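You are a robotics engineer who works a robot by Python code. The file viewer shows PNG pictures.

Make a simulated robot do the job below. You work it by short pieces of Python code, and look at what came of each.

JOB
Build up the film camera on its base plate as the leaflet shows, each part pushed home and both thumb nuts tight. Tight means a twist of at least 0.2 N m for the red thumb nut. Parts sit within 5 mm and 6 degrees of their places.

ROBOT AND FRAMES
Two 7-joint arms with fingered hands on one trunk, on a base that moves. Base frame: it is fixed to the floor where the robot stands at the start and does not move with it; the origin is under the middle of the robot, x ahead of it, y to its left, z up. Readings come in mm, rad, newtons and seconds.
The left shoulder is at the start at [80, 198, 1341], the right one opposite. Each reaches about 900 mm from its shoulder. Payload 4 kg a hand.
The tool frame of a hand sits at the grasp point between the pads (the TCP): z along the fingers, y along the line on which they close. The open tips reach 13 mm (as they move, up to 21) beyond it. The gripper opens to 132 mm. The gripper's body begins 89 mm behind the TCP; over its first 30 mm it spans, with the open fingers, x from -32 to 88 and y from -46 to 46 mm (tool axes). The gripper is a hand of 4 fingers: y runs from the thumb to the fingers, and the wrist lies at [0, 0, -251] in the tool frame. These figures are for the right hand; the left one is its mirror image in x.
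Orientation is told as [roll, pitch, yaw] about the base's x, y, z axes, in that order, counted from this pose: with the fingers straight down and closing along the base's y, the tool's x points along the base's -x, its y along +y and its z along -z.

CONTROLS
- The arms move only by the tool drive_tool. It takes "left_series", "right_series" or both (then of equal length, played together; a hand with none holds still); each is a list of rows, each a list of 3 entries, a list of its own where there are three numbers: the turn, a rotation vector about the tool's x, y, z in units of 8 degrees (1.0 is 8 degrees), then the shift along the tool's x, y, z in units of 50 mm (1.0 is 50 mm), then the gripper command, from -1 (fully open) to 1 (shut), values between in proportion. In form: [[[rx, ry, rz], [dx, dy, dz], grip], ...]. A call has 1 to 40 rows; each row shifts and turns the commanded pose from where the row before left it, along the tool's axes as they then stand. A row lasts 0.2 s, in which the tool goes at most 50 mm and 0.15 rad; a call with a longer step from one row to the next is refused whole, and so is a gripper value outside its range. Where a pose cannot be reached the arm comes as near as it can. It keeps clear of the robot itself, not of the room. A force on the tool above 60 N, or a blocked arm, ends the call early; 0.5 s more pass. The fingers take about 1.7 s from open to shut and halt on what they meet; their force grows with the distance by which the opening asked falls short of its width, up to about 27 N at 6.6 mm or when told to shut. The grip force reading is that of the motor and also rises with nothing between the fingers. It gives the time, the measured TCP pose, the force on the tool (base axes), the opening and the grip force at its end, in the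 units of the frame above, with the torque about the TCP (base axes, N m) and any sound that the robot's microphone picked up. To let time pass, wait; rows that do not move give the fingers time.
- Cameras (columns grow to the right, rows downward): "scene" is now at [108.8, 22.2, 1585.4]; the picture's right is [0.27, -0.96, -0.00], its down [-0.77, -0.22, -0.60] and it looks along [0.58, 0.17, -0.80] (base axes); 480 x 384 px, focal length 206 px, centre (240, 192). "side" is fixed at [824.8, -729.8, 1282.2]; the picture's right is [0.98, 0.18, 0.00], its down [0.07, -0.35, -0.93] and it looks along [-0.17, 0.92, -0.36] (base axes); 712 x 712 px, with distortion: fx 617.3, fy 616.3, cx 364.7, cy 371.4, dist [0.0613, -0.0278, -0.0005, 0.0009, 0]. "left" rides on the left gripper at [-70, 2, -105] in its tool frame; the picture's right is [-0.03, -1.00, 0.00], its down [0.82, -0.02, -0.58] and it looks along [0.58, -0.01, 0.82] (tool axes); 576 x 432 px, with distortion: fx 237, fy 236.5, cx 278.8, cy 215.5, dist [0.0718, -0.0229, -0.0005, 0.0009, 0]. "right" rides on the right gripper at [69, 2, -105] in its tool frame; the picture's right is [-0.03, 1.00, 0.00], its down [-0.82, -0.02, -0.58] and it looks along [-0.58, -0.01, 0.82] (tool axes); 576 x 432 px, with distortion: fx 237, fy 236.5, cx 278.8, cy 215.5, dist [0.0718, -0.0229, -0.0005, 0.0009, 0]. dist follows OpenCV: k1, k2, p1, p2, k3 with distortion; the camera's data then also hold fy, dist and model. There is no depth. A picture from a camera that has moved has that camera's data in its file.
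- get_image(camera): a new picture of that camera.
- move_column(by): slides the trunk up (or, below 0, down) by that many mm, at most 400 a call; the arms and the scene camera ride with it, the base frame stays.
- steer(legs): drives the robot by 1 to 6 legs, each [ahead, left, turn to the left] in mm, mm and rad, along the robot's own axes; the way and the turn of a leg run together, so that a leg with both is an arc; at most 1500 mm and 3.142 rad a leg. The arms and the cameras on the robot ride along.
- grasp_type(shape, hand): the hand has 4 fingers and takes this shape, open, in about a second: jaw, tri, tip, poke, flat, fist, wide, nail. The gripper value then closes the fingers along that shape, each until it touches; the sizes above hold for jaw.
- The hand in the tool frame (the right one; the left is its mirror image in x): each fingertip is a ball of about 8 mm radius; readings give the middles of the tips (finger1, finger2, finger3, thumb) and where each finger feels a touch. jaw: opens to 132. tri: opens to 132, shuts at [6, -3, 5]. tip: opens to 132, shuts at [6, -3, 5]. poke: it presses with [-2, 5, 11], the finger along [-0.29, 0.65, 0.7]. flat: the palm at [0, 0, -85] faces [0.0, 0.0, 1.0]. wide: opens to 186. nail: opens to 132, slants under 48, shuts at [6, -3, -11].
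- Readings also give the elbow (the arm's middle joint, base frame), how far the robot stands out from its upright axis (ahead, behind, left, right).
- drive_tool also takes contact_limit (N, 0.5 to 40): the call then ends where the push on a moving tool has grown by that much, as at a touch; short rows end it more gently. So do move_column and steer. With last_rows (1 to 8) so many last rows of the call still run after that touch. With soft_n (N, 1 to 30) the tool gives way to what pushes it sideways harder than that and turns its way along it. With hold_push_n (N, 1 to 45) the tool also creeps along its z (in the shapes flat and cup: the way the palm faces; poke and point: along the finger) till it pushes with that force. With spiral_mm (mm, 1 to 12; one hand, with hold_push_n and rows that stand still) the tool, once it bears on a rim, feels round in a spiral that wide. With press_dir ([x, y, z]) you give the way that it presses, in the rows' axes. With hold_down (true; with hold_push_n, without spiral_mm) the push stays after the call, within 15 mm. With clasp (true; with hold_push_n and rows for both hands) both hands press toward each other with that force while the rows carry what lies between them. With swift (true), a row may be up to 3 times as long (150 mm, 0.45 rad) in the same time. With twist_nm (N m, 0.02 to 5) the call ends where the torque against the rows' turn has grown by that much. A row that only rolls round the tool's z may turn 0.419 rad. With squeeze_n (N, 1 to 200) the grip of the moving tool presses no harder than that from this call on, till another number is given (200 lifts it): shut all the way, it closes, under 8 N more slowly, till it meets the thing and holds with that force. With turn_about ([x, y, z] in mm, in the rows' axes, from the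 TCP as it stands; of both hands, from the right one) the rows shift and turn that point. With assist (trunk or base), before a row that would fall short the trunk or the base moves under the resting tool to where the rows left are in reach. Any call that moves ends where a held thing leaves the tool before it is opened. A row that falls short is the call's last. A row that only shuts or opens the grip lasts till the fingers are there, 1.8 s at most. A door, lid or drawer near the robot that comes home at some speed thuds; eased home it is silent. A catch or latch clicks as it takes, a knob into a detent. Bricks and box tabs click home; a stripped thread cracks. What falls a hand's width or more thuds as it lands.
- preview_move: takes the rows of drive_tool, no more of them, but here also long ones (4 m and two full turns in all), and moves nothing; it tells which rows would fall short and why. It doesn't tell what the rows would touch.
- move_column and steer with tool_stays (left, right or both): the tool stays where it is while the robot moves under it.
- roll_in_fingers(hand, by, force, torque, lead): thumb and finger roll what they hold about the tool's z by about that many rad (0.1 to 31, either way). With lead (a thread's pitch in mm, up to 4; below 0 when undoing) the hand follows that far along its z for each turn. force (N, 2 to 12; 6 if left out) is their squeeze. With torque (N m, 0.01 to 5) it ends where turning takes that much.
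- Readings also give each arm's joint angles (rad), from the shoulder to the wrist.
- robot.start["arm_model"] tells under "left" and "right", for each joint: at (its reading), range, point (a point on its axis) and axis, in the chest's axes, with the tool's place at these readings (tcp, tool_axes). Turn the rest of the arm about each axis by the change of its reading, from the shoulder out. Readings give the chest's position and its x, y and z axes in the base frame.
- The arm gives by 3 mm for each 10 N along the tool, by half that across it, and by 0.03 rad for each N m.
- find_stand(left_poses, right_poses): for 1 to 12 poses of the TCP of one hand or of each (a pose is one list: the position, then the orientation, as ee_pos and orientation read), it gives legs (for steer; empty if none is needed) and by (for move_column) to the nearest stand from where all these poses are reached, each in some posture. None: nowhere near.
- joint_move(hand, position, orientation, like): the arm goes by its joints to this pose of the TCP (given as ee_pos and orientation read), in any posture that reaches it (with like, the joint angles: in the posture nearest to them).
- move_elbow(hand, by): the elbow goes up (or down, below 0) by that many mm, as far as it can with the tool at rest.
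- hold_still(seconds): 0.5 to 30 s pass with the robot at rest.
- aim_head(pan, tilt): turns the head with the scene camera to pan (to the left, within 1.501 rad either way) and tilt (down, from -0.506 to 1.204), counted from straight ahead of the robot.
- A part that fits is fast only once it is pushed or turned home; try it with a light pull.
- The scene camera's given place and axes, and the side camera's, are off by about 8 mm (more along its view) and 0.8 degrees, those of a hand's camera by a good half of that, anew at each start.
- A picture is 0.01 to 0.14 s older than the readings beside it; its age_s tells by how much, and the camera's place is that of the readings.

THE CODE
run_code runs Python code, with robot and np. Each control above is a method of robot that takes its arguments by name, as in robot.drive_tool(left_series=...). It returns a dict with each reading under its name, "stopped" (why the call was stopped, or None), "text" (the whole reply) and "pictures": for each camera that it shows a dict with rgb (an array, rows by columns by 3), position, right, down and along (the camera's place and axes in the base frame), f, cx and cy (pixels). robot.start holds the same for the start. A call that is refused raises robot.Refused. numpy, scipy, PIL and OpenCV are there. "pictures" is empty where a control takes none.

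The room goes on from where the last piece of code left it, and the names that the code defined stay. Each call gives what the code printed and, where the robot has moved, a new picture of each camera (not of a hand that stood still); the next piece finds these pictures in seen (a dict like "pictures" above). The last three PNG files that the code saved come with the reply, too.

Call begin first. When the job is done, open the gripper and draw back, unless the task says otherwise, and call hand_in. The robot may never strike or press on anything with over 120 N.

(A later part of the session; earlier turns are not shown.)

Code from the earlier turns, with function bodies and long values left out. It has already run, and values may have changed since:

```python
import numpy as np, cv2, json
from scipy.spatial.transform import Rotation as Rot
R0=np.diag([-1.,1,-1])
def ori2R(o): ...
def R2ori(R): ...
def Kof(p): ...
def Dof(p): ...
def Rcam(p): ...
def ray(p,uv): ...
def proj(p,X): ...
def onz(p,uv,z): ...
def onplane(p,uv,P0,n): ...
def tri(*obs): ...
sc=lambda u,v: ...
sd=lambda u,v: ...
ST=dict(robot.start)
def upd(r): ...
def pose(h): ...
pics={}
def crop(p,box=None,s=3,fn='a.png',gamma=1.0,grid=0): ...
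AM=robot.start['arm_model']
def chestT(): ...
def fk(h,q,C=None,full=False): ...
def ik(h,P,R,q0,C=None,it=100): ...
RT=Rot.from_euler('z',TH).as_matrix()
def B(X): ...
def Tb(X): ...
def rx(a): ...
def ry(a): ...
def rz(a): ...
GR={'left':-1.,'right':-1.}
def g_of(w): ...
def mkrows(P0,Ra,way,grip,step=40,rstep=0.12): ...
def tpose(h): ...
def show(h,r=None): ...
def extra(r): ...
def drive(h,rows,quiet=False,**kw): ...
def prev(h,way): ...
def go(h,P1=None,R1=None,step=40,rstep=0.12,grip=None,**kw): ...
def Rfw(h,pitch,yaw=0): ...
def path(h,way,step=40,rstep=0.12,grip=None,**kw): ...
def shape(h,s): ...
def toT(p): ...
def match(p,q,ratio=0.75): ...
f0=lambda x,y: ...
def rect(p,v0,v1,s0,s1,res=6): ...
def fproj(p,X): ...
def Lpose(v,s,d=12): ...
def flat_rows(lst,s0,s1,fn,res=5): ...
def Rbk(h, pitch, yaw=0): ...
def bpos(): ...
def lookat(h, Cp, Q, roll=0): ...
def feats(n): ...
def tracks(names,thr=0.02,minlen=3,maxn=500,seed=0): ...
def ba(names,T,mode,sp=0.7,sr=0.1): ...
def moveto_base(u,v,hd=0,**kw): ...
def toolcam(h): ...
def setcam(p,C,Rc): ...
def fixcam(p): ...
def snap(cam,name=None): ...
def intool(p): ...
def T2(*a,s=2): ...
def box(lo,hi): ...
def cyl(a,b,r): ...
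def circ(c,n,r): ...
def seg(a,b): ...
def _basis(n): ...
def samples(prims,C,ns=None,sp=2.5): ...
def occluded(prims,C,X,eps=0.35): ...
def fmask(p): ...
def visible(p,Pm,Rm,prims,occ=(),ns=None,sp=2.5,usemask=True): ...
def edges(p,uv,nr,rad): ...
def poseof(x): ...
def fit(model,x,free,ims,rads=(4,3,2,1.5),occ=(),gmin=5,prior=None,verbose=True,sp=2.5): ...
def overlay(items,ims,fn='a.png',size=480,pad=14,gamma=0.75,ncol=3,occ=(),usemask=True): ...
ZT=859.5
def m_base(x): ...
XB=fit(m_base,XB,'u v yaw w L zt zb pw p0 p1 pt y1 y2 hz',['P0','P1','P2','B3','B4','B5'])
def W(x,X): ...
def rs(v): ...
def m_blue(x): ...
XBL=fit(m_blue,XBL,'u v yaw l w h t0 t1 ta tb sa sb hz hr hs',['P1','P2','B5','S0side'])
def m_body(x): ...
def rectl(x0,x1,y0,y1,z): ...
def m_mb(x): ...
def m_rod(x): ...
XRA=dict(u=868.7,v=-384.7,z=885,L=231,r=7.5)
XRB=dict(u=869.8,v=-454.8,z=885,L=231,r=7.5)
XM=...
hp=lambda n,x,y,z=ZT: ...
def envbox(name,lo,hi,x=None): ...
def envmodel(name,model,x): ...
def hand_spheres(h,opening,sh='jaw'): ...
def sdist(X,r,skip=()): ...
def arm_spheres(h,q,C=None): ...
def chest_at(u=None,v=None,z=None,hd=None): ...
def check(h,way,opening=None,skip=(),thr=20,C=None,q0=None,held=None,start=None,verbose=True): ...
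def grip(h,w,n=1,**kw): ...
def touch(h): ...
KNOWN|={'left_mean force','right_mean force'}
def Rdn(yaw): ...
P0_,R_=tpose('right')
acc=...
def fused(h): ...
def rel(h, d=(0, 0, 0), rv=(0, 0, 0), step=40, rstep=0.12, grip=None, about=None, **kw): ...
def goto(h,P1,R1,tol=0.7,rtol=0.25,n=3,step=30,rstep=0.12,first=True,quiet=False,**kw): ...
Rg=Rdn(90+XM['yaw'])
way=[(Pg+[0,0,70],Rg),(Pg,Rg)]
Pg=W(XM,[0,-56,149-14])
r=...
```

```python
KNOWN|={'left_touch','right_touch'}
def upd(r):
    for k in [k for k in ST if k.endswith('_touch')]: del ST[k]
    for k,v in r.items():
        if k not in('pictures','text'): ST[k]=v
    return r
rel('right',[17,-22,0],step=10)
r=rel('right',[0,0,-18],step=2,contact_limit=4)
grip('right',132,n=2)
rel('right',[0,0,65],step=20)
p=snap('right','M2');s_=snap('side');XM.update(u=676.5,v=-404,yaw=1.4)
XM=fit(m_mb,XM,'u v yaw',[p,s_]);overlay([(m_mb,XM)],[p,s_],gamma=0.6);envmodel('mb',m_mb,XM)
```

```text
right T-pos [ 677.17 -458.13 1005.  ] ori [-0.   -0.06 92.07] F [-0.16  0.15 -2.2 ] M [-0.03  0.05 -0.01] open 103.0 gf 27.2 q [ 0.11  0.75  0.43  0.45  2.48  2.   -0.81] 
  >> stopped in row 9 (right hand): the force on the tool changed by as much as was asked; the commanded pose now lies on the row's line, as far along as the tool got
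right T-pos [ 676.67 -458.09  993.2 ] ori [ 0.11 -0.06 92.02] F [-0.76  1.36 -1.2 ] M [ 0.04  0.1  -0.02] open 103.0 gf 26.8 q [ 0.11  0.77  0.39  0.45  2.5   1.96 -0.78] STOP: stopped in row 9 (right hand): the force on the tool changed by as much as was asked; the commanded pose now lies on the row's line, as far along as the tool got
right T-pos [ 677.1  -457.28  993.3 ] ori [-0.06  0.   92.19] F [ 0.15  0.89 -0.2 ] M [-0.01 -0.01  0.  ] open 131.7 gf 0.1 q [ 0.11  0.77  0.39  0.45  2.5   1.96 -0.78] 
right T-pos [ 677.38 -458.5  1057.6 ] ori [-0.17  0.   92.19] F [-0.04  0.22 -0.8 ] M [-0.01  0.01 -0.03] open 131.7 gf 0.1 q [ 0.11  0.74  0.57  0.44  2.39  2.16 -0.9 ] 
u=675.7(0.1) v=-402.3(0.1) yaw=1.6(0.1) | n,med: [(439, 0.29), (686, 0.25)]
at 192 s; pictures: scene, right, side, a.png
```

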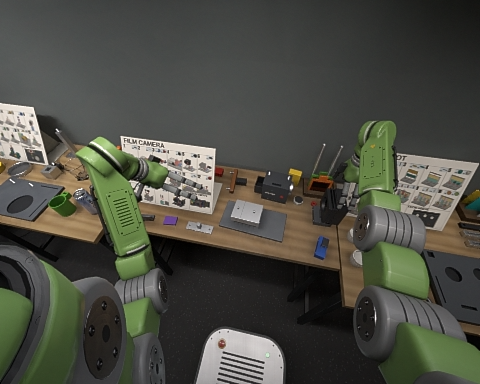

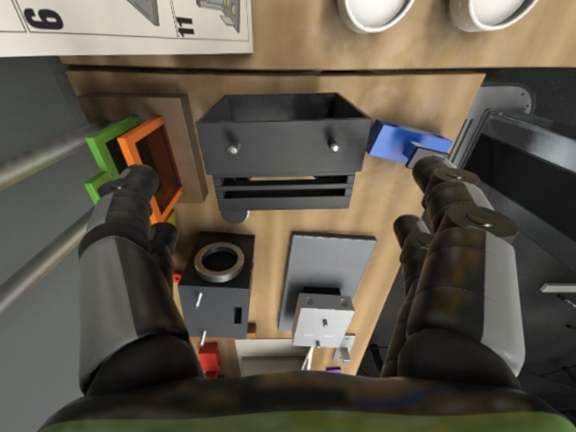

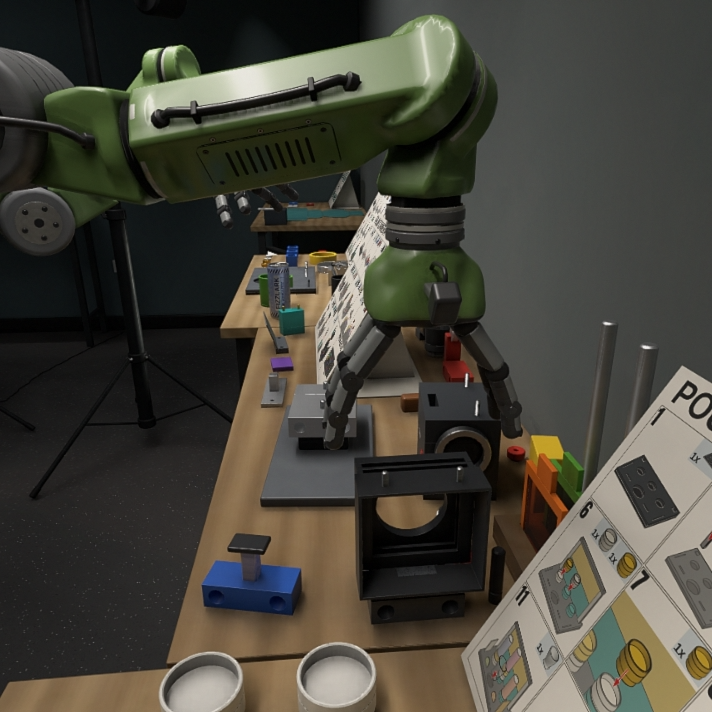

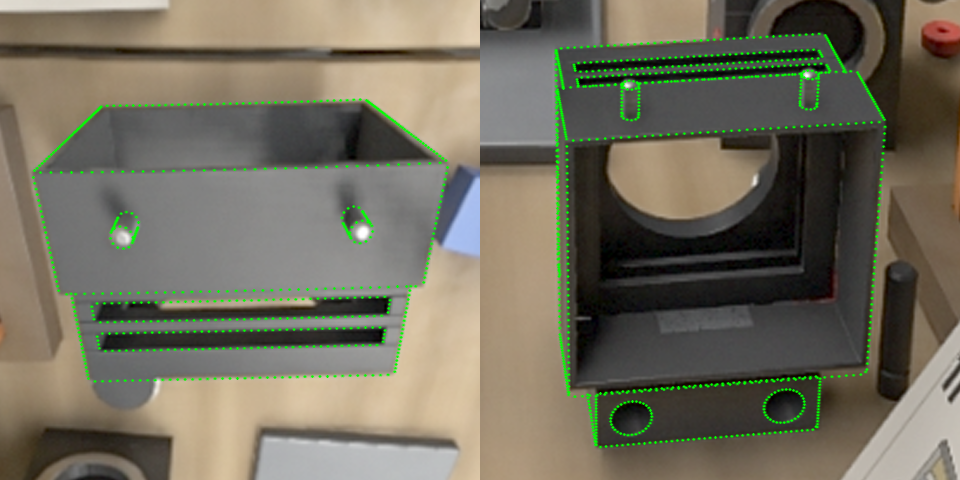

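```python
Pg=W(XBL,[0,0,27]);Rg=Rdn(XBL['yaw'])
way=[([560,-440,1060],Rdn(60)),(Pg+[0,0,120],Rg),(Pg+[0,0,55],Rg),(Pg,Rg)]
f,w,_=check('right',way,opening=62)
if not f:
    path('right',way[:2],grip=g_of(62));goto('right',*way[2])
    p=snap('right','BL0');x=fit(m_blue,XBL,'u v yaw',[p]);overlay([(m_blue,XBL)],[p,snap('side')])
```

```text
check right IKfail [] near {'blue': (13, 3, 'finger'), 'table': (14, 3, 'finger')} q_end [0.09 0.11 0.38 1.22 2.41 2.12 0.99]
right T-pos [ 521.6  -430.79 1007.6 ] ori [ -0.23   0.11 -13.58] F [-0.65  0.29  0.2 ] M [-0.01 -0.01  0.02] open 61.2 gf 0.1 q [0.09 0.   0.78 1.22 2.02 2.67 0.6 ] 
right at [ 522.91 -432.35  941.61] err [ 0.07 -0.34 -0.11] [ 0.02 -0.13  0.06] F [-0.49 -0.27  0.9 ] q [0.09 0.07 0.51 1.29 2.24 2.38 0.82] chestz 1428.2
u=523.4(0.1) v=-432.6(0.1) yaw=-13.5(0.2) | n,med: [(202, 0.21)]
at 199 s; pictures: scene, right, side, a.png
```

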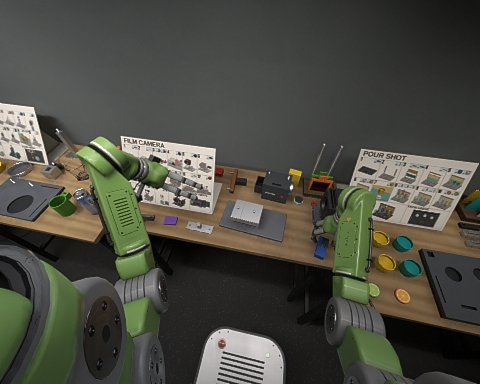

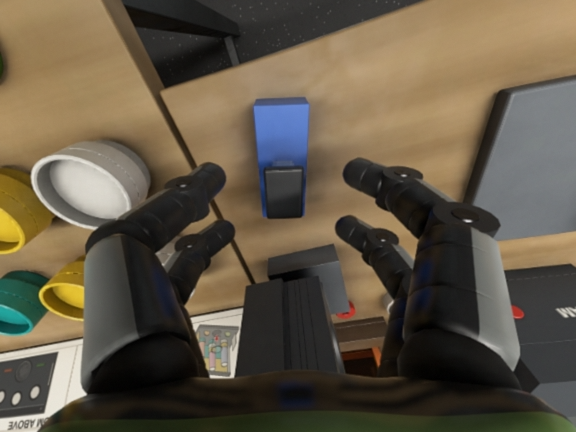

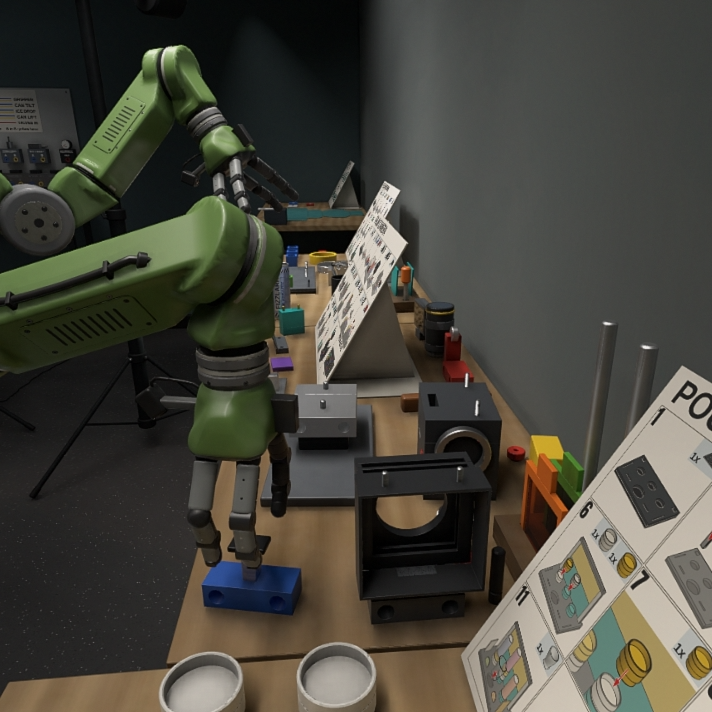

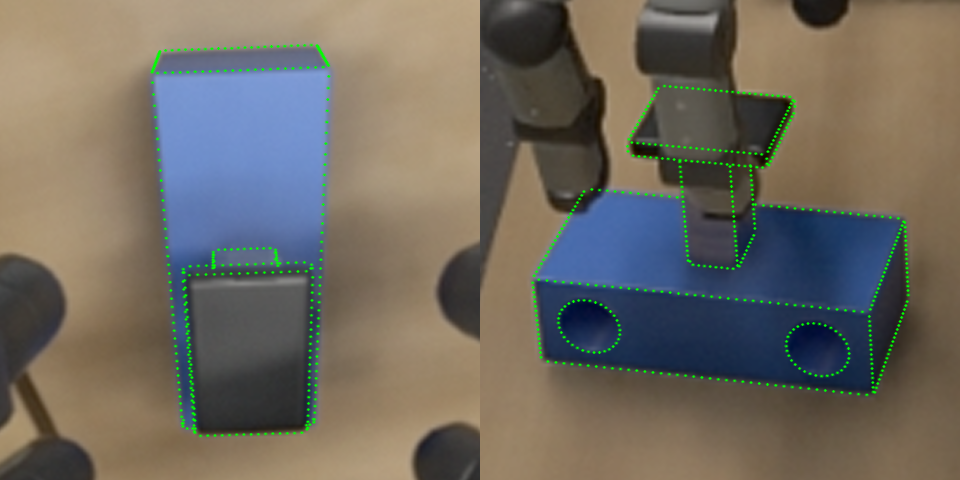

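```python
def inhand(x,tool):
    Pm,Rm=poseof(x);P,R=tool;return R.T@(Pm-P),R.T@Rm
def fromhand(x,rel_,tool):
    P,R=tool;Pm=P+R@rel_[0];Rm=R@rel_[1];y=dict(x);R0_=x.get('R',np.eye(3));e=Rot.from_matrix(R0_.T@Rm).as_euler('ZYX',degrees=True)
    y.update(u=Pm[0],v=Pm[1],z=Pm[2],yaw=e[0],pitch=e[1],roll=e[2]);return y
def toolfor(x,rel_):
    Pm,Rm=poseof(x);R=Rm@rel_[1].T;return Pm-R@rel_[0],R
def pr(x,keys='u v z yaw pitch roll'): print(' '.join('%s=%.1f'%(k,x.get(k,0)) for k in keys.split()))
def tips(h): print('tips',ST[h+'_fingertips'],'touch',ST.get(h+'_touch'))
r=go('right',Pg,Rg,step=10,contact_limit=5)
goto('right',Pg,Rg,first=False)
grip('right',None,n=3);tips('right')
t0=fused('right');H=inhand(XBL,t0)
rel('right',[0,0,15],step=8)
p=snap('right','BL1');s_=snap('side');x=fromhand(XBL,H,p['tool']);pr(x)
x=fit(m_blue,x,'u v z yaw pitch roll',[p,s_]);overlay([(m_blue,x)],[p,s_],gamma=0.6);tips('right')
```

```text
right T-pos [ 525.05 -430.    887.6 ] ori [  0.17  -0.29 -13.01] F [ 0.23 -0.27  0.1 ] M [-0.   -0.01 -0.01] open 61.2 gf 0.0 q [0.09 0.12 0.36 1.25 2.41 2.13 0.98] 
right at [ 522.34 -433.05  886.93] err [ 0.64  0.36 -0.43] [ 0.03 -0.09  0.15] F [-0.15 -0.89  0.5 ] q [0.09 0.12 0.36 1.25 2.4  2.14 0.98] chestz 1428.2
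right T-pos [ 522.   -432.67  887.6 ] ori [  0.     0.23 -13.58] F [ 0.12  0.07 -0.2 ] M [ 0.04 -0.02  0.  ] open 30.0 gf 27.2 q [0.09 0.12 0.36 1.25 2.4  2.14 0.98] 
tips [[18.0, 23.8, 4.7], [-17.6, 22.4, 5.5], [-18.1, -21.7, 4.9], [19.4, -21.6, 5.1]] touch [[18.9, 19.2, 5.0], [-18.1, 19.2, 5.4], [-18.5, -17.0, 4.5], [19.1, -16.6, 5.5]]
right T-pos [ 522.22 -432.63  902.6 ] ori [  0.     0.11 -13.58] F [-0.76 -0.1  -1.1 ] M [-0.02 -0.01  0.  ] open 30.0 gf 26.9 q [0.09 0.1  0.4  1.26 2.36 2.2  0.94] 
u=523.7 v=-433.1 z=875.1 yaw=-13.4 pitch=-0.0 roll=-0.0
u=524.2(0.1) v=-432.6(0.2) z=875.8(0.1) yaw=-14.7(0.2) pitch=-0.1(0.2) roll=0.0(0.2) | n,med: [(131, 0.28), (234, 0.34)]
tips [[18.0, 23.8, 4.7], [-17.6, 22.4, 5.5], [-18.1, -21.7, 4.9], [19.4, -21.6, 5.1]] touch None
at 208 s; pictures: scene, right, side, a.png
```

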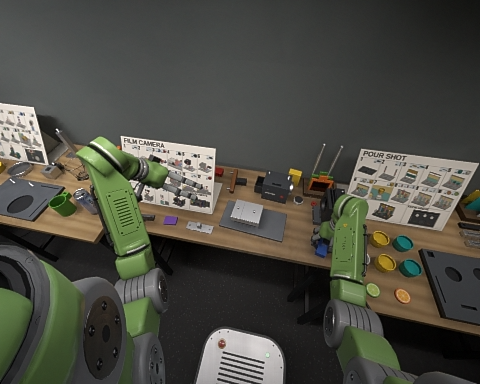

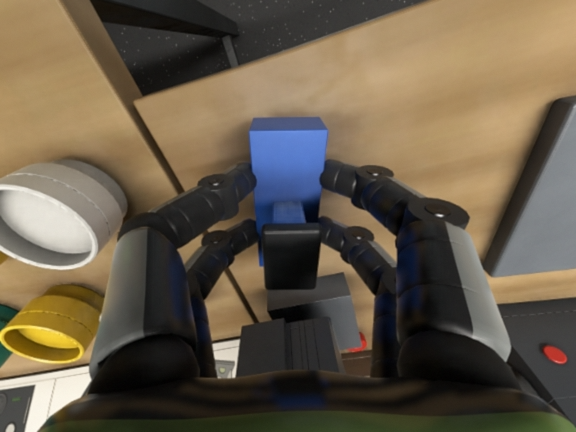

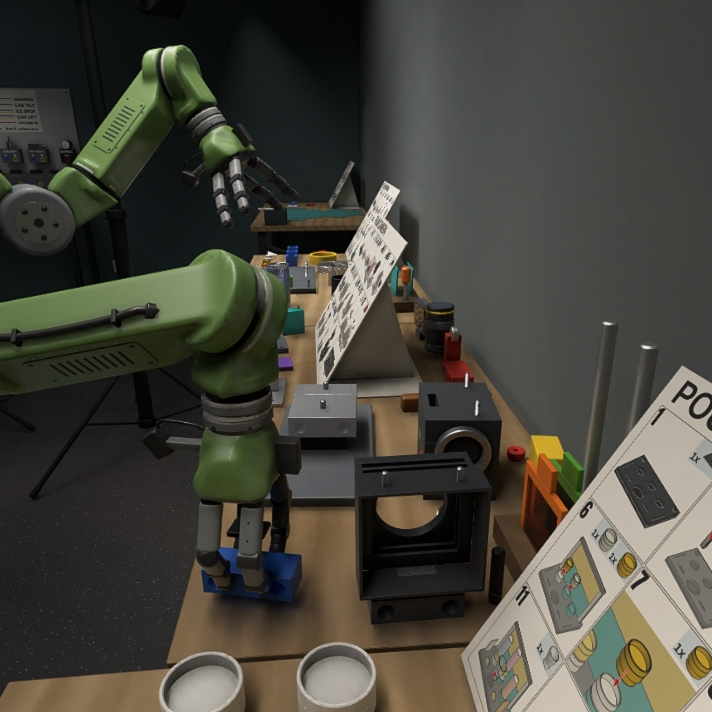

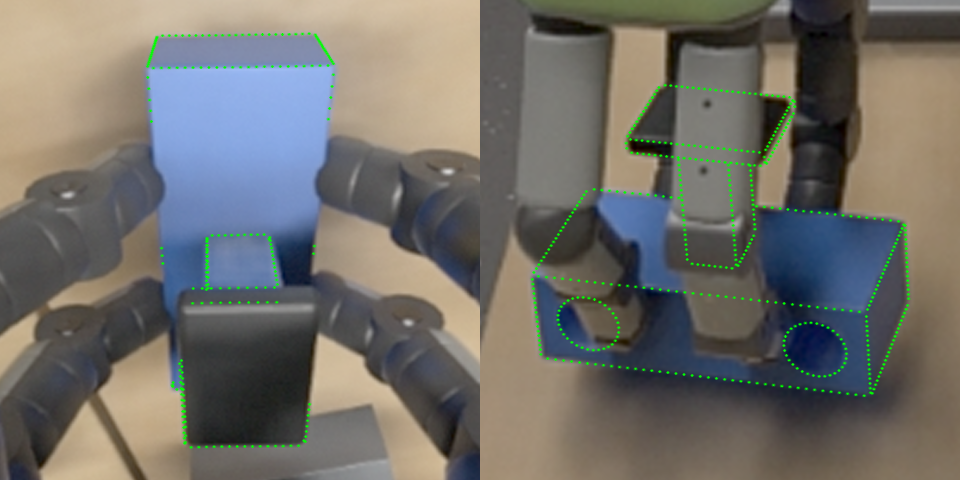

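```python
H=inhand(x,p['tool']);tgt=dict(XBL,u=520,v=-470,yaw=-4.6,z=ZT+8)
P,R=toolfor(tgt,H);go('right',P,R,step=15)
rel('right',[0,0,-14],step=2,contact_limit=3)
grip('right',60,n=2);rel('right',[0,0,70],step=25)
p=snap('right');XBL=fit(m_blue,dict(tgt,z=ZT),'u v yaw',[p,snap('side')]);envmodel('blue',m_blue,XBL)
def Rax(z,x):
    z=np.array(z,float);z/=np.linalg.norm(z);x=np.array(x,float);x=x-z*(x@z);x/=np.linalg.norm(x);return np.c_[x,np.cross(z,x),z]
def dirz(az,el=0): return np.array([np.cos(np.radians(az))*np.cos(np.radians(el)),np.sin(np.radians(az))*np.cos(np.radians(el)),np.sin(np.radians(el))])
def allik(h,P,R,C=None,n=30,seed=0):
    rng=np.random.default_rng(seed);rg=np.array(AM[h]['range']);out=[]
    for i in range(n):
        q0=rg[:,0]+rng.random(7)*(rg[:,1]-rg[:,0]);q0[:4]=[0,0,0.7,1.2]
        q,ep,er=ik(h,B(P),RT@R,q0,C,it=60)
        if ep<1 and er<0.01 and not any(abs(q[4:]-o[4:]).max()<0.6 for o in out): out.append(q)
    return out
ey=W(XB,[0,1,0])-W(XB,[0,0,0]);ex=W(XB,[1,0,0])-W(XB,[0,0,0]);ez=np.array([0,0,1.])
for bv in(-200,-50,100):
  C=chest_at(u=10,v=bv,z=1400)
  for az in(-35,-15,0):
    print(bv,az,'grasp',allik('right',np.array([866,-385,1065.]),Rax(dirz(az),ez),C,n=10))
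  for pt in(0,30,45):
    print(bv,pt,'insert',allik('right',W(XB,[30,-205,54]),Rax(-ez*np.cos(np.radians(pt))+ex*np.sin(np.radians(pt)),-ey),C,n=10))
```

```text
right T-pos [ 520.86 -472.38  892.  ] ori [-0.4   0.29 -3.09] F [ 1.29  0.15 -2.  ] M [-0.01  0.01 -0.04] open 30.0 gf 27.4 q [0.18 0.12 0.39 1.22 2.39 2.15 0.7 ] 
  >> stopped in row 6 (right hand): the force on the tool changed by as much as was asked; the commanded pose now lies on the row's line, as far along as the tool got
right T-pos [ 520.34 -472.75  885.7 ] ori [-0.34  0.29 -3.32] F [ 0.33 -0.3  -0.9 ] M [0.02 0.01 0.02] open 30.0 gf 27.0 q [0.18 0.12 0.38 1.22 2.4  2.13 0.72] STOP: stopped in row 6 (right hand): the force on the tool changed by as much as was asked; the commanded pose now lies on the row's line, as far along as the tool got
right T-pos [ 520.12 -472.79  885.9 ] ori [-0.34  0.29 -3.32] F [-0.48 -0.59  0.2 ] M [ 0.01  0.01 -0.01] open 60.5 gf 0.2 q [0.18 0.12 0.38 1.22 2.4  2.13 0.72] 
right T-pos [ 521.31 -471.88  956.7 ] ori [ 0.06  0.34 -3.27] F [-0.18  0.47 -0.6 ] M [-0.02 -0.03  0.01] open 60.5 gf 0.0 q [0.18 0.07 0.56 1.26 2.21 2.43 0.52] 
u=521.7(0.1) v=-471.0(0.1) yaw=-4.7(0.2) | n,med: [(217, 0.55), (311, 0.35)]
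-200 -35 grasp []
-200 -15 grasp [array([-0.14,  0.69,  0.14,  0.46,  0.85,  0.57,  0.49]), array([-0.14,  0.72,  0.33,  0.12, -2.15, -0.66, -2.14])]
-200 0 grasp [array([-0.02,  0.74, -0.21,  0.88,  0.1 ,  0.19,  1.38])]
-200 0 insert [array([-0.03,  0.35,  0.56,  0.77,  2.44,  2.07, -0.58]), array([-0.03,  0.28,  0.91,  0.36,  0.6 , -1.87, -2.43])]
-200 30 insert [array([-0.07, -0.1 ,  0.55,  1.34,  2.62,  1.52, -0.29]), array([-0.07, -0.31,  1.04,  0.93,  0.3 , -1.35, -2.59])]
-200 45 insert [array([-0.09, -0.23,  0.47,  1.48,  2.69,  1.11, -0.09]), array([-0.09, -0.45,  0.94,  1.12,  0.09, -0.97, -2.64])]
-50 -35 grasp []
-50 -15 grasp [array([ 0.14,  0.79, -0.14,  0.7 ,  0.44,  0.3 ,  1.  ]), array([ 0.14,  0.69,  0.12,  0.49, -2.61, -0.34, -1.91])]
-50 0 grasp [array([ 0.26,  0.96, -0.39,  0.73, -0.89,  0.43,  2.21]), array([ 0.26,  0.95, -0.37,  0.73,  2.47, -0.43, -0.71])]
-50 0 insert [array([ 0.25,  0.43,  0.52,  0.68,  2.48,  2.01, -0.83]), array([ 0.25,  0.41,  0.94,  0.07,  0.52, -1.71, -2.79])]
-50 30 insert [array([ 0.3 , -0.04,  0.55,  1.27,  2.82,  1.51, -0.66]), array([ 0.3 , -0.21,  0.96,  0.92,  0.51, -1.37, -2.99])]
-50 45 insert []
100 -35 grasp []
100 -15 grasp []
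100 0 grasp []
100 0 insert [array([ 0.5 ,  0.87,  0.19,  0.38,  2.61,  1.73, -0.95]), array([ 0.5 ,  0.94, -0.04,  0.6 ,  0.57, -1.81, -2.99])]
100 30 insert []
100 45 insert [array([ 0.67, -0.13,  1.05,  0.53, -2.85,  0.98, -1.09])]
at 214 s; pictures: scene, right, side
```

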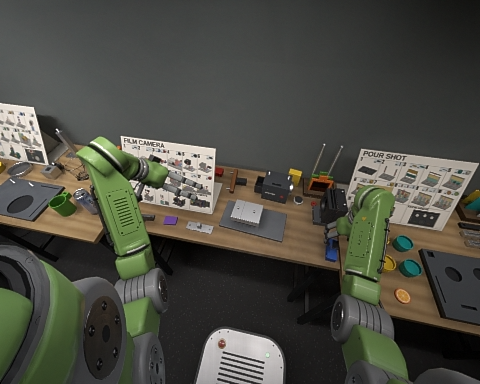

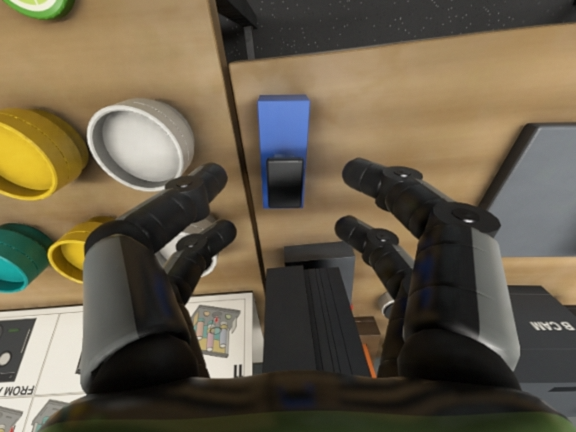

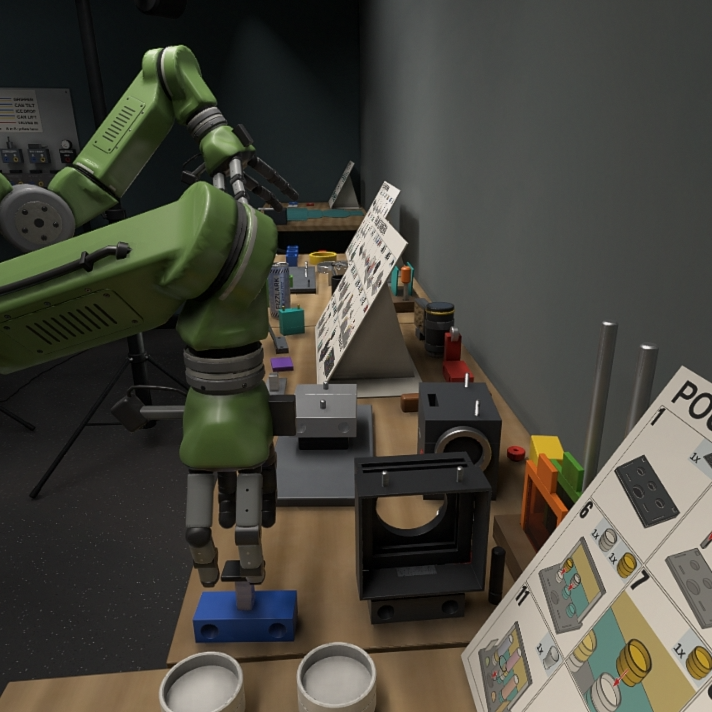

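```python
def Rins(pt): return Rax(-ez*np.cos(np.radians(pt))+ex*np.sin(np.radians(pt)),-ey)
def rodway(X,az=-35,zg=1065):
    d=dirz(az);Rg=Rax(d,ez);Pg=np.array([X['u'],X['v'],zg])-d*3.5
    return Pg,Rg,d
def rod_spheres(x0=-200,x1=52): return np.array([(x,0,3.5,7.5) for x in np.linspace(x0,x1,18)])
Pg,Rg,d=rodway(XRA)
w1=[([600,-380,1100],Rdn(60)),([680,-330,1120],Rins(40)),([760,-330,1110],Rax(dirz(-35,-25),[0,-0.5,1])),(Pg-d*70+[0,0,20],Rg),(Pg-d*45,Rg),(Pg,Rg)]
w2=[(Pg+[0,0,150],Rg),([760,-340,1230],Rg),([640,-380,1180],Rins(40)),(W(XB,[30,-210,150]),Rins(40)),(W(XB,[30,-210,54]),Rins(40))]
for (bu,bv,cz) in((10,-200,1428),(60,-200,1350),(60,-250,1350),(100,-250,1380)):
    C=chest_at(bu,bv,cz,0);print(bu,bv,cz)
    f,w,qs=check('right',w1,opening=45,C=C,q0=ST['right_joint angles'],start=tpose('right'),thr=30);print(np.array(qs)[-3:])
    f,w,qs=check('right',w2,opening=15,C=C,q0=qs[-1],held=rod_spheres(),skip=('rodA','holder'),thr=30)
```

```text
10 -200 1428
check right IKfail [4, 5] near {'blue': (29, 0, 'finger'), 'mb': (29, 0, 'finger'), 'rodA': (12, 5, 'finger'), 'wall': (16, 5, 'finger'), 'rodB': (30, 5, 'finger')} q_end [-0.27  1.12 -0.27  0.22  0.85  1.08  0.37]
[[-0.37  1.01 -0.21  0.34  0.96  1.22  0.17]
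 [-0.33  0.84 -0.12  0.52  1.03  1.11  0.11]
 [-0.27  1.12 -0.27  0.22  0.85  1.08  0.37]]
check right IKfail [1, 2, 3, 4] near {'filters': (-10, 0, 'held'), 'wall': (25, 0, 'finger'), 'mb': (9, 4, 'held'), 'base': (2, 4, 'held')} q_end [-0.13  1.21 -0.44  0.04  2.35  0.38  0.76]
60 -200 1350
check right IKfail [] near {'blue': (29, 0, 'finger'), 'mb': (29, 0, 'finger'), 'rodA': (12, 5, 'finger'), 'wall': (16, 5, 'finger'), 'rodB': (30, 5, 'finger')} q_end [-0.3   0.57  0.39  0.48  1.18  1.07 -0.12]
[[-0.41  0.27  0.64  0.68  1.26  1.19 -0.35]
 [-0.37  0.38  0.53  0.6   1.22  1.15 -0.24]
 [-0.3   0.57  0.39  0.48  1.18  1.07 -0.12]]
check right IKfail [] near {'table': (11, 0, 'held'), 'wall': (25, 0, 'finger'), 'filters': (16, 0, 'held'), 'mb': (9, 4, 'held'), 'base': (2, 4, 'held')} q_end [-0.09 -0.49  0.82  1.53  2.63  1.38 -0.22]
60 -250 1350
check right IKfail [] near {'blue': (29, 0, 'finger'), 'mb': (29, 0, 'finger'), 'rodA': (12, 5, 'finger'), 'wall': (16, 5, 'finger'), 'rodB': (30, 5, 'finger')} q_end [-0.39  0.72  0.29  0.35  1.11  1.18 -0.07]
[[-0.5   0.39  0.61  0.53  1.19  1.3  -0.32]
 [-0.46  0.51  0.48  0.46  1.15  1.26 -0.2 ]
 [-0.39  0.72  0.29  0.35  1.11  1.18 -0.07]]
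check right IKfail [] near {'table': (11, 0, 'held'), 'wall': (25, 0, 'finger'), 'filters': (16, 0, 'held'), 'mb': (9, 4, 'held'), 'base': (2, 4, 'held')} q_end [-0.25 -0.49  0.86  1.48  2.52  1.4  -0.06]
100 -250 1380
check right IKfail [0] near {'blue': (29, 0, 'finger'), 'mb': (29, 0, 'finger'), 'rodA': (12, 5, 'finger'), 'wall': (16, 5, 'finger'), 'rodB': (30, 5, 'finger')} q_end [-0.41  0.48  0.41  0.5   1.13  1.21 -0.13]
[[-0.53  0.23  0.62  0.68  1.17  1.35 -0.34]
 [-0.49  0.33  0.52  0.6   1.15  1.3  -0.23]
 [-0.41  0.48  0.41  0.5   1.13  1.21 -0.13]]
check right IKfail [] near {'table': (11, 0, 'held'), 'wall': (25, 0, 'finger'), 'filters': (16, 0, 'held'), 'mb': (9, 4, 'held'), 'base': (2, 4, 'held')} q_end [-0.28 -0.51  0.64  1.67  2.51  1.35  0.  ]
at 214 s; pictures: none, as the robot has not moved
```

```python
def column(z,**kw):
    r=upd(robot.move_column(by=float(z-ST['chest position'][2]),**kw));extra(r);return r
way=[([521,-460,1020],Rdn(0)),([540,-360,1130],Rax(dirz(0,-55),[0,-1,0]))]
check('right',way,thr=30);path('right',way)
moveto_base(60,-200);column(1350);show('right');show('left')
w1=[([680,-330,1120],Rins(40)),([760,-330,1110],Rax(dirz(-35,-25),[0,-0.5,1])),(Pg-d*70+[0,0,20],Rg),(Pg-d*45,Rg)]
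f,w,qs=check('right',w1,opening=45,thr=30)
if not f:
    r=path('right',w1[:3],grip=g_of(45),rstep=0.1);p=snap('right','RA0')
    goto('right',*w1[3]);p=snap('right','RA1');s_=snap('side','RAs')
    overlay([(m_rod,XRA),(m_rod,XRB)],['RA0','RA1','RAs'])
```

```text
check right IKfail [] near {} q_end [-0.11 -0.38  0.98  1.72  2.34  2.12 -0.64]
right T-pos [ 537.27 -358.41 1129.1 ] ori [-35.01   0.46  90.07] F [0.05 0.19 1.  ] M [-0.04  0.   -0.01] open 60.5 gf 0.1 q [-0.12 -0.4   0.97  1.73  2.35  2.1  -0.63] 
base (array([  54.48, -204.82,    0.  ]), np.float64(-0.34377467707849424))
right T-pos [ 588.03 -368.94 1048.8 ] ori [-35.01   0.29  89.73] F [-0.11 -0.38  0.3 ] M [-0.03 -0.01  0.01] open 60.5 gf 0.1 q [-0.12 -0.39  0.97  1.74  2.35  2.1  -0.64] 
left T-pos [ 575.95  111.63 1082.9 ] ori [ -0.11  35.12 160.14] F [-0.1   0.03  1.1 ] M [ 0.02  0.   -0.03] open 185.9 gf 0.1 q [ 0.51 -0.19  0.94  1.65  2.65  2.48  0.03] 
check right IKfail [] near {} q_end [-0.37  0.43  0.36  0.76  1.24  1.15 -0.29]
right T-pos [ 807.95 -341.33 1085.  ] ori [-177.27   89.73  -32.2 ] F [ 0.38 -0.11  0.3 ] M [-0.03  0.01  0.  ] open 44.1 gf 0.1 q [-0.42  0.33  0.45  0.85  1.27  1.2  -0.41] 
right at [ 829.15 -356.73 1065.31] err [-0.18 -0.16 -0.31] [ 0.21  0.08 -0.17] F [-0.22 -0.04  0.2 ] q [-0.38  0.42  0.37  0.77  1.24  1.15 -0.29] chestz 1352.2
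at 231 s; pictures: scene, right, left, side, a.png
```

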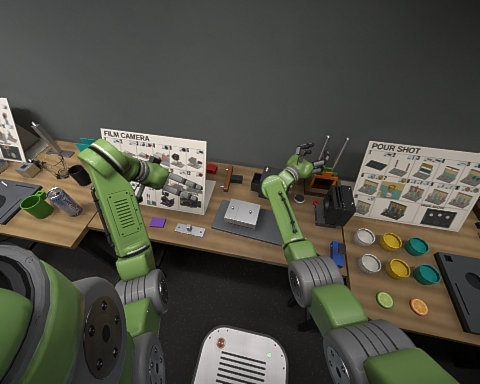

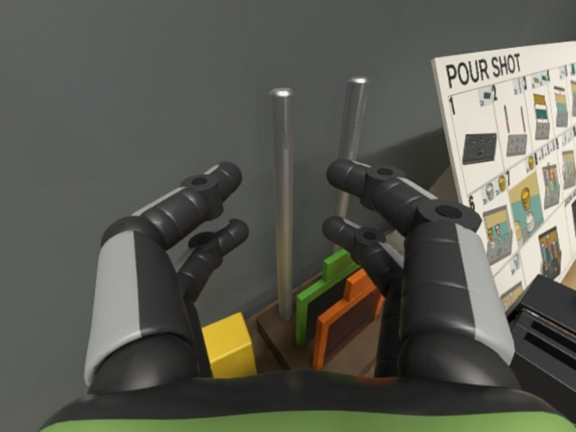

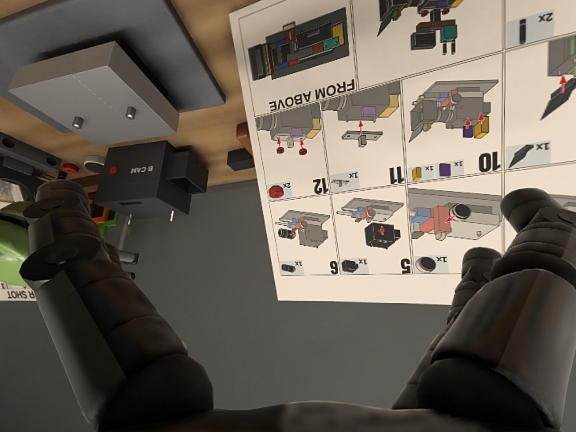

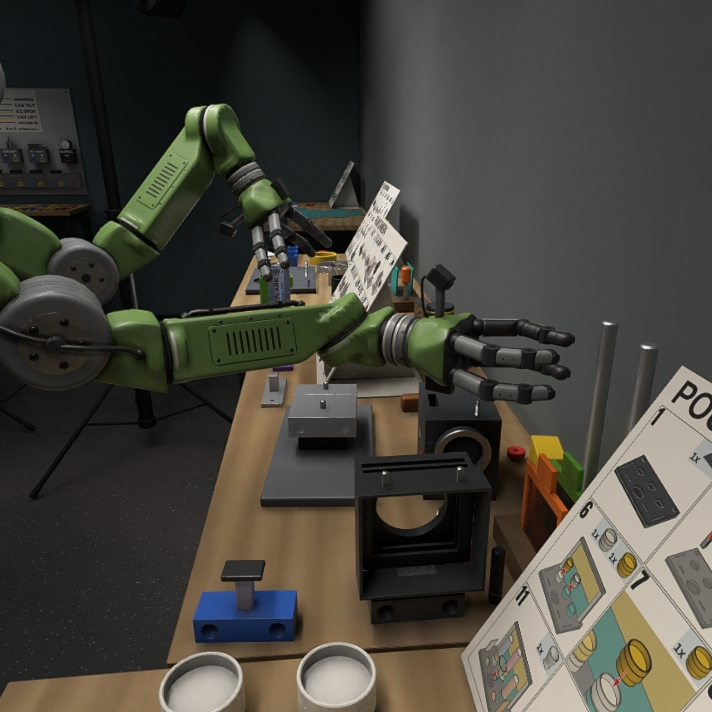

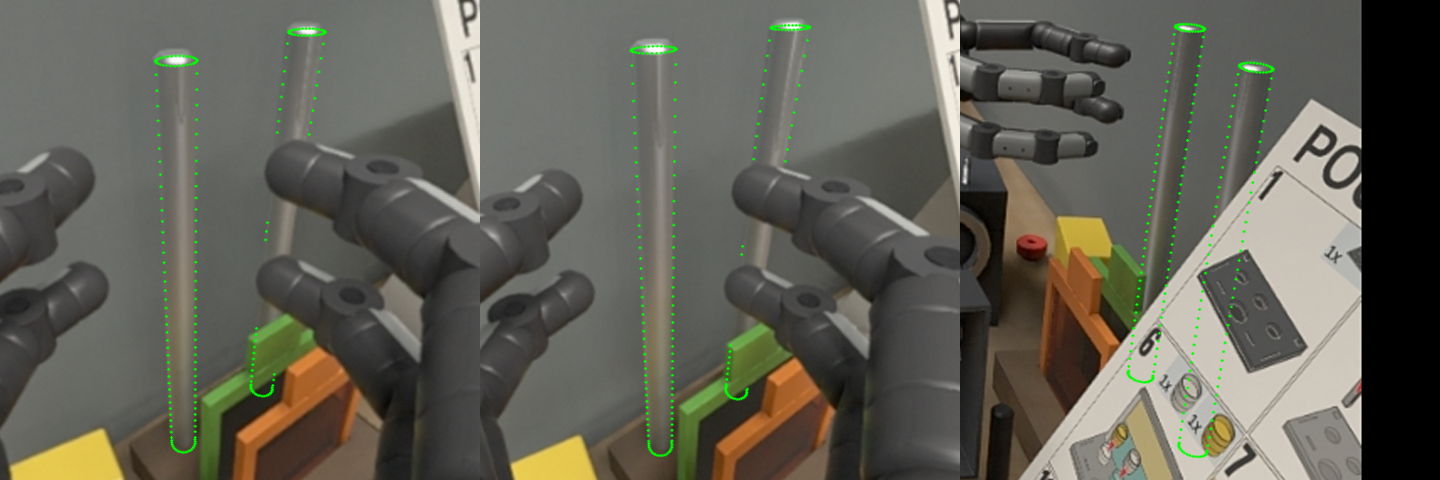

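```python
def m_sil(x): return [('sil',np.array([0,0,x['a']]),np.array([0,0,x['b']]),x['r'])]
xa=fit(m_sil,dict(u=868.7,v=-384.7,z=1065,a=-70,b=45,r=7.5),'u v pitch roll r',['RA0','RA1','RAs','B5','RC6'],rads=(2,1.5),gmin=2)
xb=fit(m_sil,dict(u=869.8,v=-454.8,z=1065,a=-30,b=45,r=7.5),'u v pitch roll r',['RA0','RA1','RAs','B5','RC6'],rads=(2,1.5),gmin=2)
Pg=np.array([xa['u'],xa['v'],1065])-d*4
go('right',Pg,Rg,step=10,contact_limit=4);goto('right',Pg,Rg,first=False)
grip('right',None,n=3);tips('right')
r=rel('right',[0,0,40],step=5,contact_limit=8);tips('right')
p=snap('right');s_=snap('side')
```

```text
u=869.0(0.1) v=-385.2(0.1) pitch=-0.8(0.2) roll=0.3(0.2) r=7.1(0.1) | n,med: [(58, 0.32), (67, 0.38), (73, 0.36), (80, 0.65), (55, 0.2)]
u=870.1(0.2) v=-454.7(0.2) pitch=0.1(0.4) roll=-0.6(0.4) r=7.6(0.1) | n,med: [(32, 0.49), (41, 0.27), (33, 0.33), (60, 0.55), (31, 0.23)]
right T-pos [ 866.68 -382.95 1066.  ] ori [140.72  89.78 -74.14] F [-0.01 -0.41 -0.2 ] M [-0.01 -0.02  0.  ] open 44.1 gf 0.0 q [-0.3   0.6   0.26  0.63  1.21  1.07 -0.17] 
right at [ 863.9  -382.53 1065.78] err [ 1.84 -0.41 -0.78] [ 0.35  0.28 -0.07] F [-0.14  0.25  0.4 ] q [-0.31  0.58  0.27  0.64  1.21  1.07 -0.18] chestz 1352.2
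  >> stopped in row 3 (right hand): the held thing left the tool; the commanded pose is now the measured one
right T-pos [ 862.49 -381.23 1065.9 ] ori [165.81  89.73 -48.93] F [-1.06  1.03  0.2 ] M [0.04 0.01 0.02] open 0.0 gf 6.5 q [-0.31  0.58  0.27  0.64  1.21  1.07 -0.18] STOP: stopped in row 3 (right hand): the held thing left the tool; the commanded pose is now the measured one
tips [[17.0, 9.0, 6.3], [-16.9, 7.9, 5.7], [-18.1, -6.0, 4.9], [19.3, -5.7, 5.0]] touch [None, None, [-21.2, -2.5, 10.7], None]
right T-pos [ 862.79 -382.36 1105.4 ] ori [166.96  89.73 -47.84] F [ 0.1  -0.03  0.6 ] M [ 0.01  0.03 -0.01] open 0.0 gf 26.8 q [-0.31  0.51  0.39  0.71  1.31  1.07 -0.33] 
tips [[17.6, 5.0, 4.8], [-17.7, 5.3, 4.7], [-18.4, -3.9, 3.9], [18.7, -2.8, 3.8]] touch None
at 241 s; pictures: scene, right, side
```

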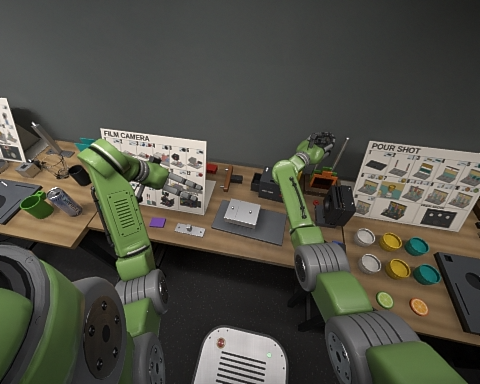

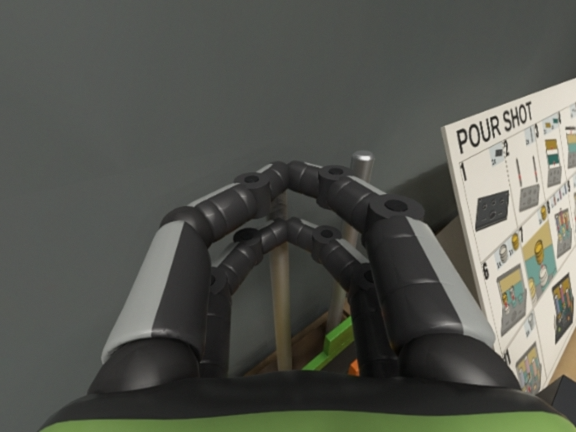

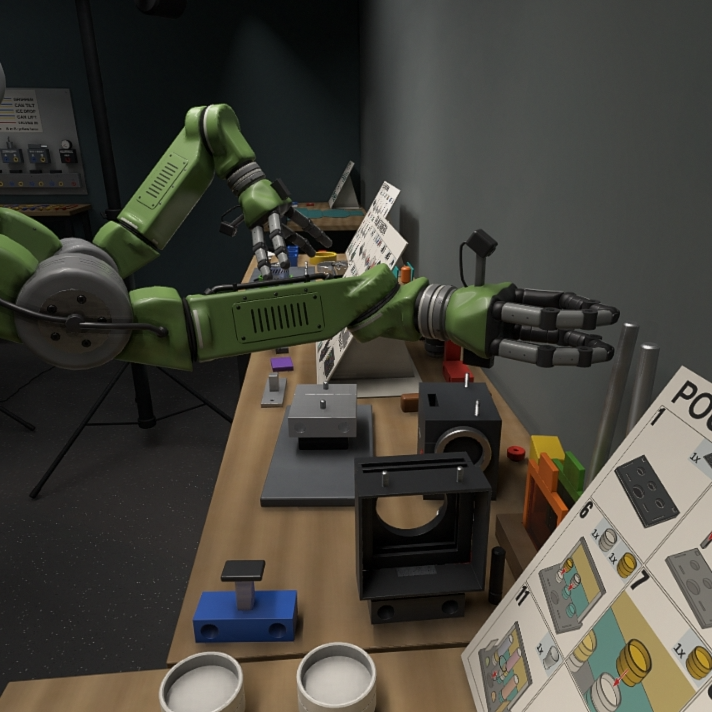

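```python
class Stop(Exception): pass
def must(r):
    if r is not None and r['stopped']: raise Stop(r['stopped'])
    return r
rel('right',-d*20,step=10);grip('right',45,n=2)
go('right',Pg-d*40,Rg,step=15);snap('right','RA2');snap('side','RAs')
go('right',Pg-d*50+[-15,-25,30],Rax(dirz(-20,-10),ez),step=15);snap('right','RA3')
print(tri((pics['RAs'],(631,325)),(pics['RA2'],(279,100))))
xa=dict(u=884,v=-387,z=1065,a=-70,b=45,r=7.5,pitch=4.5,roll=0.5)
overlay([(m_sil,xa)],['RA2','RA3','RAs'],pad=40)
```

```text
right T-pos [ 846.46 -370.73 1106.  ] ori [170.57  89.67 -44.35] F [-0.22 -0.04  0.3 ] M [-0.04 -0.01  0.04] open 0.0 gf 26.8 q [-0.34  0.44  0.43  0.77  1.31  1.1  -0.38] 
right T-pos [ 846.55 -370.76 1105.9 ] ori [167.7   89.55 -47.04] F [ 0.03  0.1  -0.2 ] M [ 0.02 -0.01 -0.02] open 44.9 gf 0.0 q [-0.34  0.44  0.43  0.77  1.31  1.11 -0.38] 
right T-pos [ 834.2  -359.02 1062.8 ] ori [-98.95  89.95  45.78] F [ 0.51 -0.77 -0.4 ] M [-0.02 -0.    0.  ] open 45.0 gf 0.1 q [-0.37  0.45  0.35  0.73  1.23  1.15 -0.27] 
right T-pos [ 809.33 -379.48 1097.4 ] ori [  0.63  79.87 160.89] F [-0.98 -0.87 -0.1 ] M [-0.01 -0.02  0.  ] open 44.8 gf 0.1 q [-0.24 -0.01  0.82  1.03  1.97  0.85 -0.88] 
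(array([ 884.9 , -392.12, 1111.58]), [3.8, 3.8])
at 245 s; pictures: scene, right, side, a.png
```

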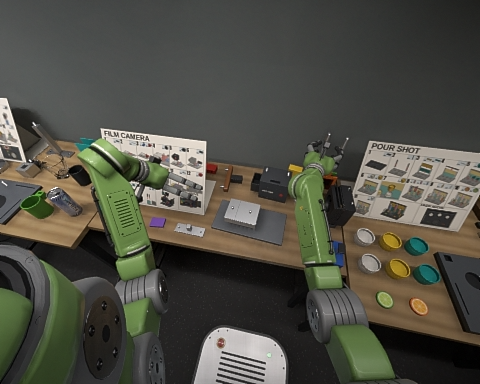

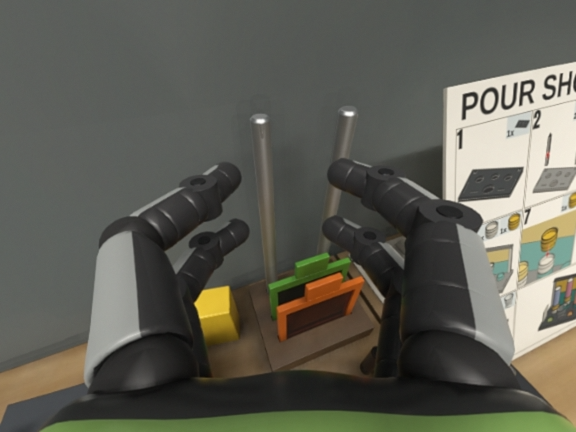

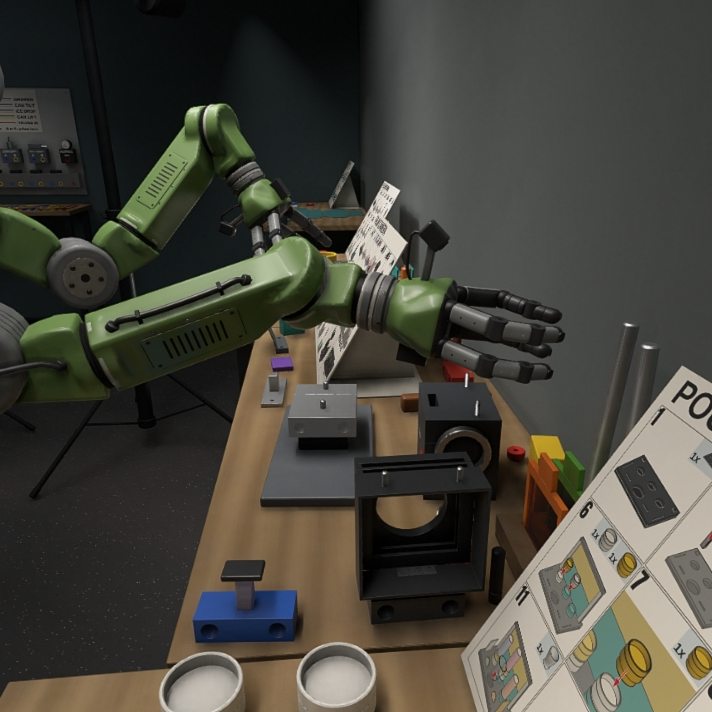

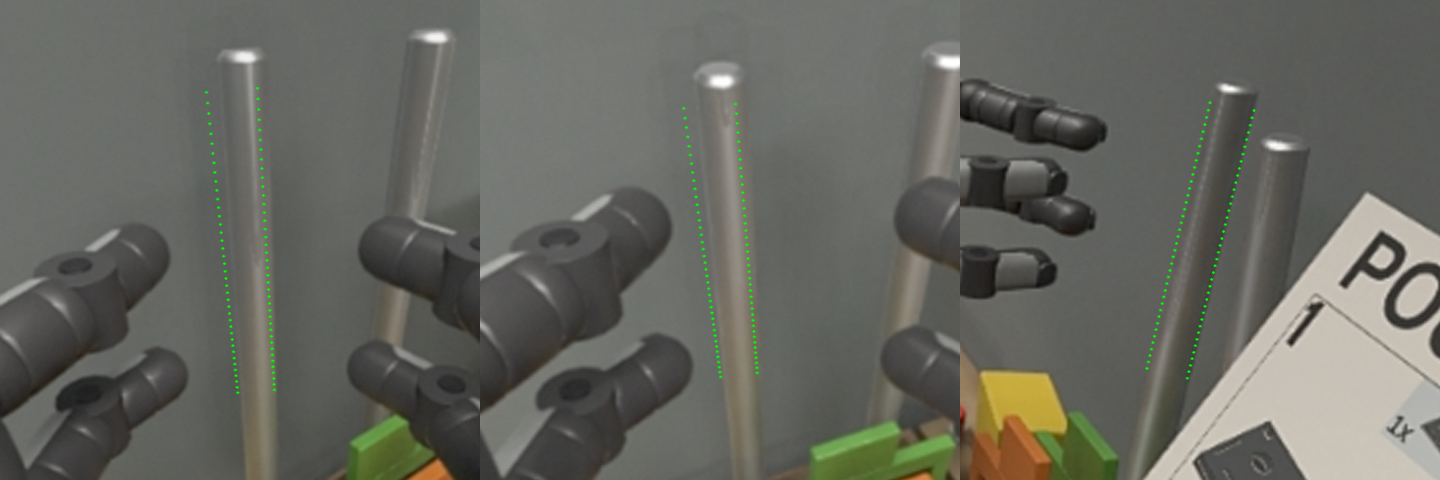

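```python
xa.update(u=883,v=-390,roll=1.3)
xa=fit(m_sil,xa,'u v pitch roll',['RA2','RA3','RAs'],rads=(4,2,1.5),gmin=2)
Pm,Rm=poseof(xa);ax=Rm[:,2];z=dirz(-25);z=z-ax*(z@ax);z/=np.linalg.norm(z);Rg=Rax(z,ax);Pg=Pm-z*0.5
way=[(Pg-z*40,Rg),(Pg,Rg)];check('right',way,opening=32)
must(go('right',*way[0],step=15,grip=g_of(32)));goto('right',*way[0],first=False)
must(go('right',Pg-z*4,Rg,step=8,contact_limit=3));must(goto('right',Pg,Rg,first=False,contact_limit=3,tol=0.6,n=4))
snap('right','RA4')
r=grip('right',None,n=3,squeeze_n=12);tips('right')
r=upd(robot.hold_still(seconds=4));show('right');tips('right')
p=snap('right','RA5');s_=snap('side');overlay([(m_sil,xa)],['RA4','RA5',s_],pad=40,usemask=False)
```

```text
u=883.2(0.1) v=-389.4(0.1) pitch=3.5(0.2) roll=1.4(0.2) | n,med: [(68, 0.2), (71, 0.2), (60, 0.14)]
check right IKfail [] near {'rodA': (4, 1, 'finger'), 'wall': (5, 1, 'finger')} q_end [-0.23  0.48  0.36  0.73  1.48  0.77 -0.29]
right T-pos [ 847.17 -373.33 1064.2 ] ori [ -0.8   86.34 154.07] F [0.05 0.19 0.5 ] M [ 0.01  0.01 -0.02] open 32.2 gf 0.0 q [-0.28  0.29  0.48  0.87  1.53  0.84 -0.4 ] 
right at [ 847.22 -371.86 1068.65] err [-0.66 -0.41 -0.98] [0.01 0.02 0.03] F [-0.1   0.76  0.1 ] q [-0.28  0.29  0.5   0.87  1.54  0.85 -0.42] chestz 1351.1
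right T-pos [ 879.16 -388.07 1064.  ] ori [  2.23  86.23 157.51] F [0.3  0.33 0.9 ] M [-0.   -0.01 -0.01] open 32.3 gf 0.1 q [-0.23  0.44  0.39  0.76  1.49  0.77 -0.31] 
right at [ 882.03 -388.39 1065.17] err [ 0.7  -0.76 -0.13] [ 0.11 -0.03 -0.28] F [-0.69 -0.22  0.7 ] q [-0.23  0.44  0.39  0.75  1.5   0.77 -0.31] chestz 1352.1
right T-pos [ 881.34 -388.8  1066.3 ] ori [  4.58  86.06 159.86] F [0.34 0.11 0.3 ] M [-0.04 -0.02 -0.01] open 9.8 gf 12.0 q [-0.23  0.45  0.39  0.75  1.5   0.77 -0.31] 
tips [[18.1, 14.5, 4.4], [-17.9, 13.2, 5.0], [-18.1, -11.4, 4.5], [17.7, -9.7, 5.7]] touch [[17.4, 9.0, 3.7], [-18.2, 8.4, 3.6], [-17.5, -6.6, 2.9], [18.4, -4.8, 4.0]]
right T-pos [ 881.37 -388.7  1066.3 ] ori [  5.16  86.29 160.54] F [ 0.07 -0.85  0.7 ] M [-0.1  -0.01 -0.01] open 9.8 gf 12.0 q [-0.23  0.45  0.39  0.75  1.5   0.77 -0.31] 
tips [[18.1, 14.5, 4.4], [-17.9, 13.2, 5.0], [-18.1, -11.4, 4.5], [17.7, -9.7, 5.7]] touch [[18.5, 8.8, 3.3], [-17.9, 8.2, 3.9], [-18.3, -5.5, 3.2], [18.1, -5.4, 3.8]]
at 262 s; pictures: scene, right, side, a.png
```

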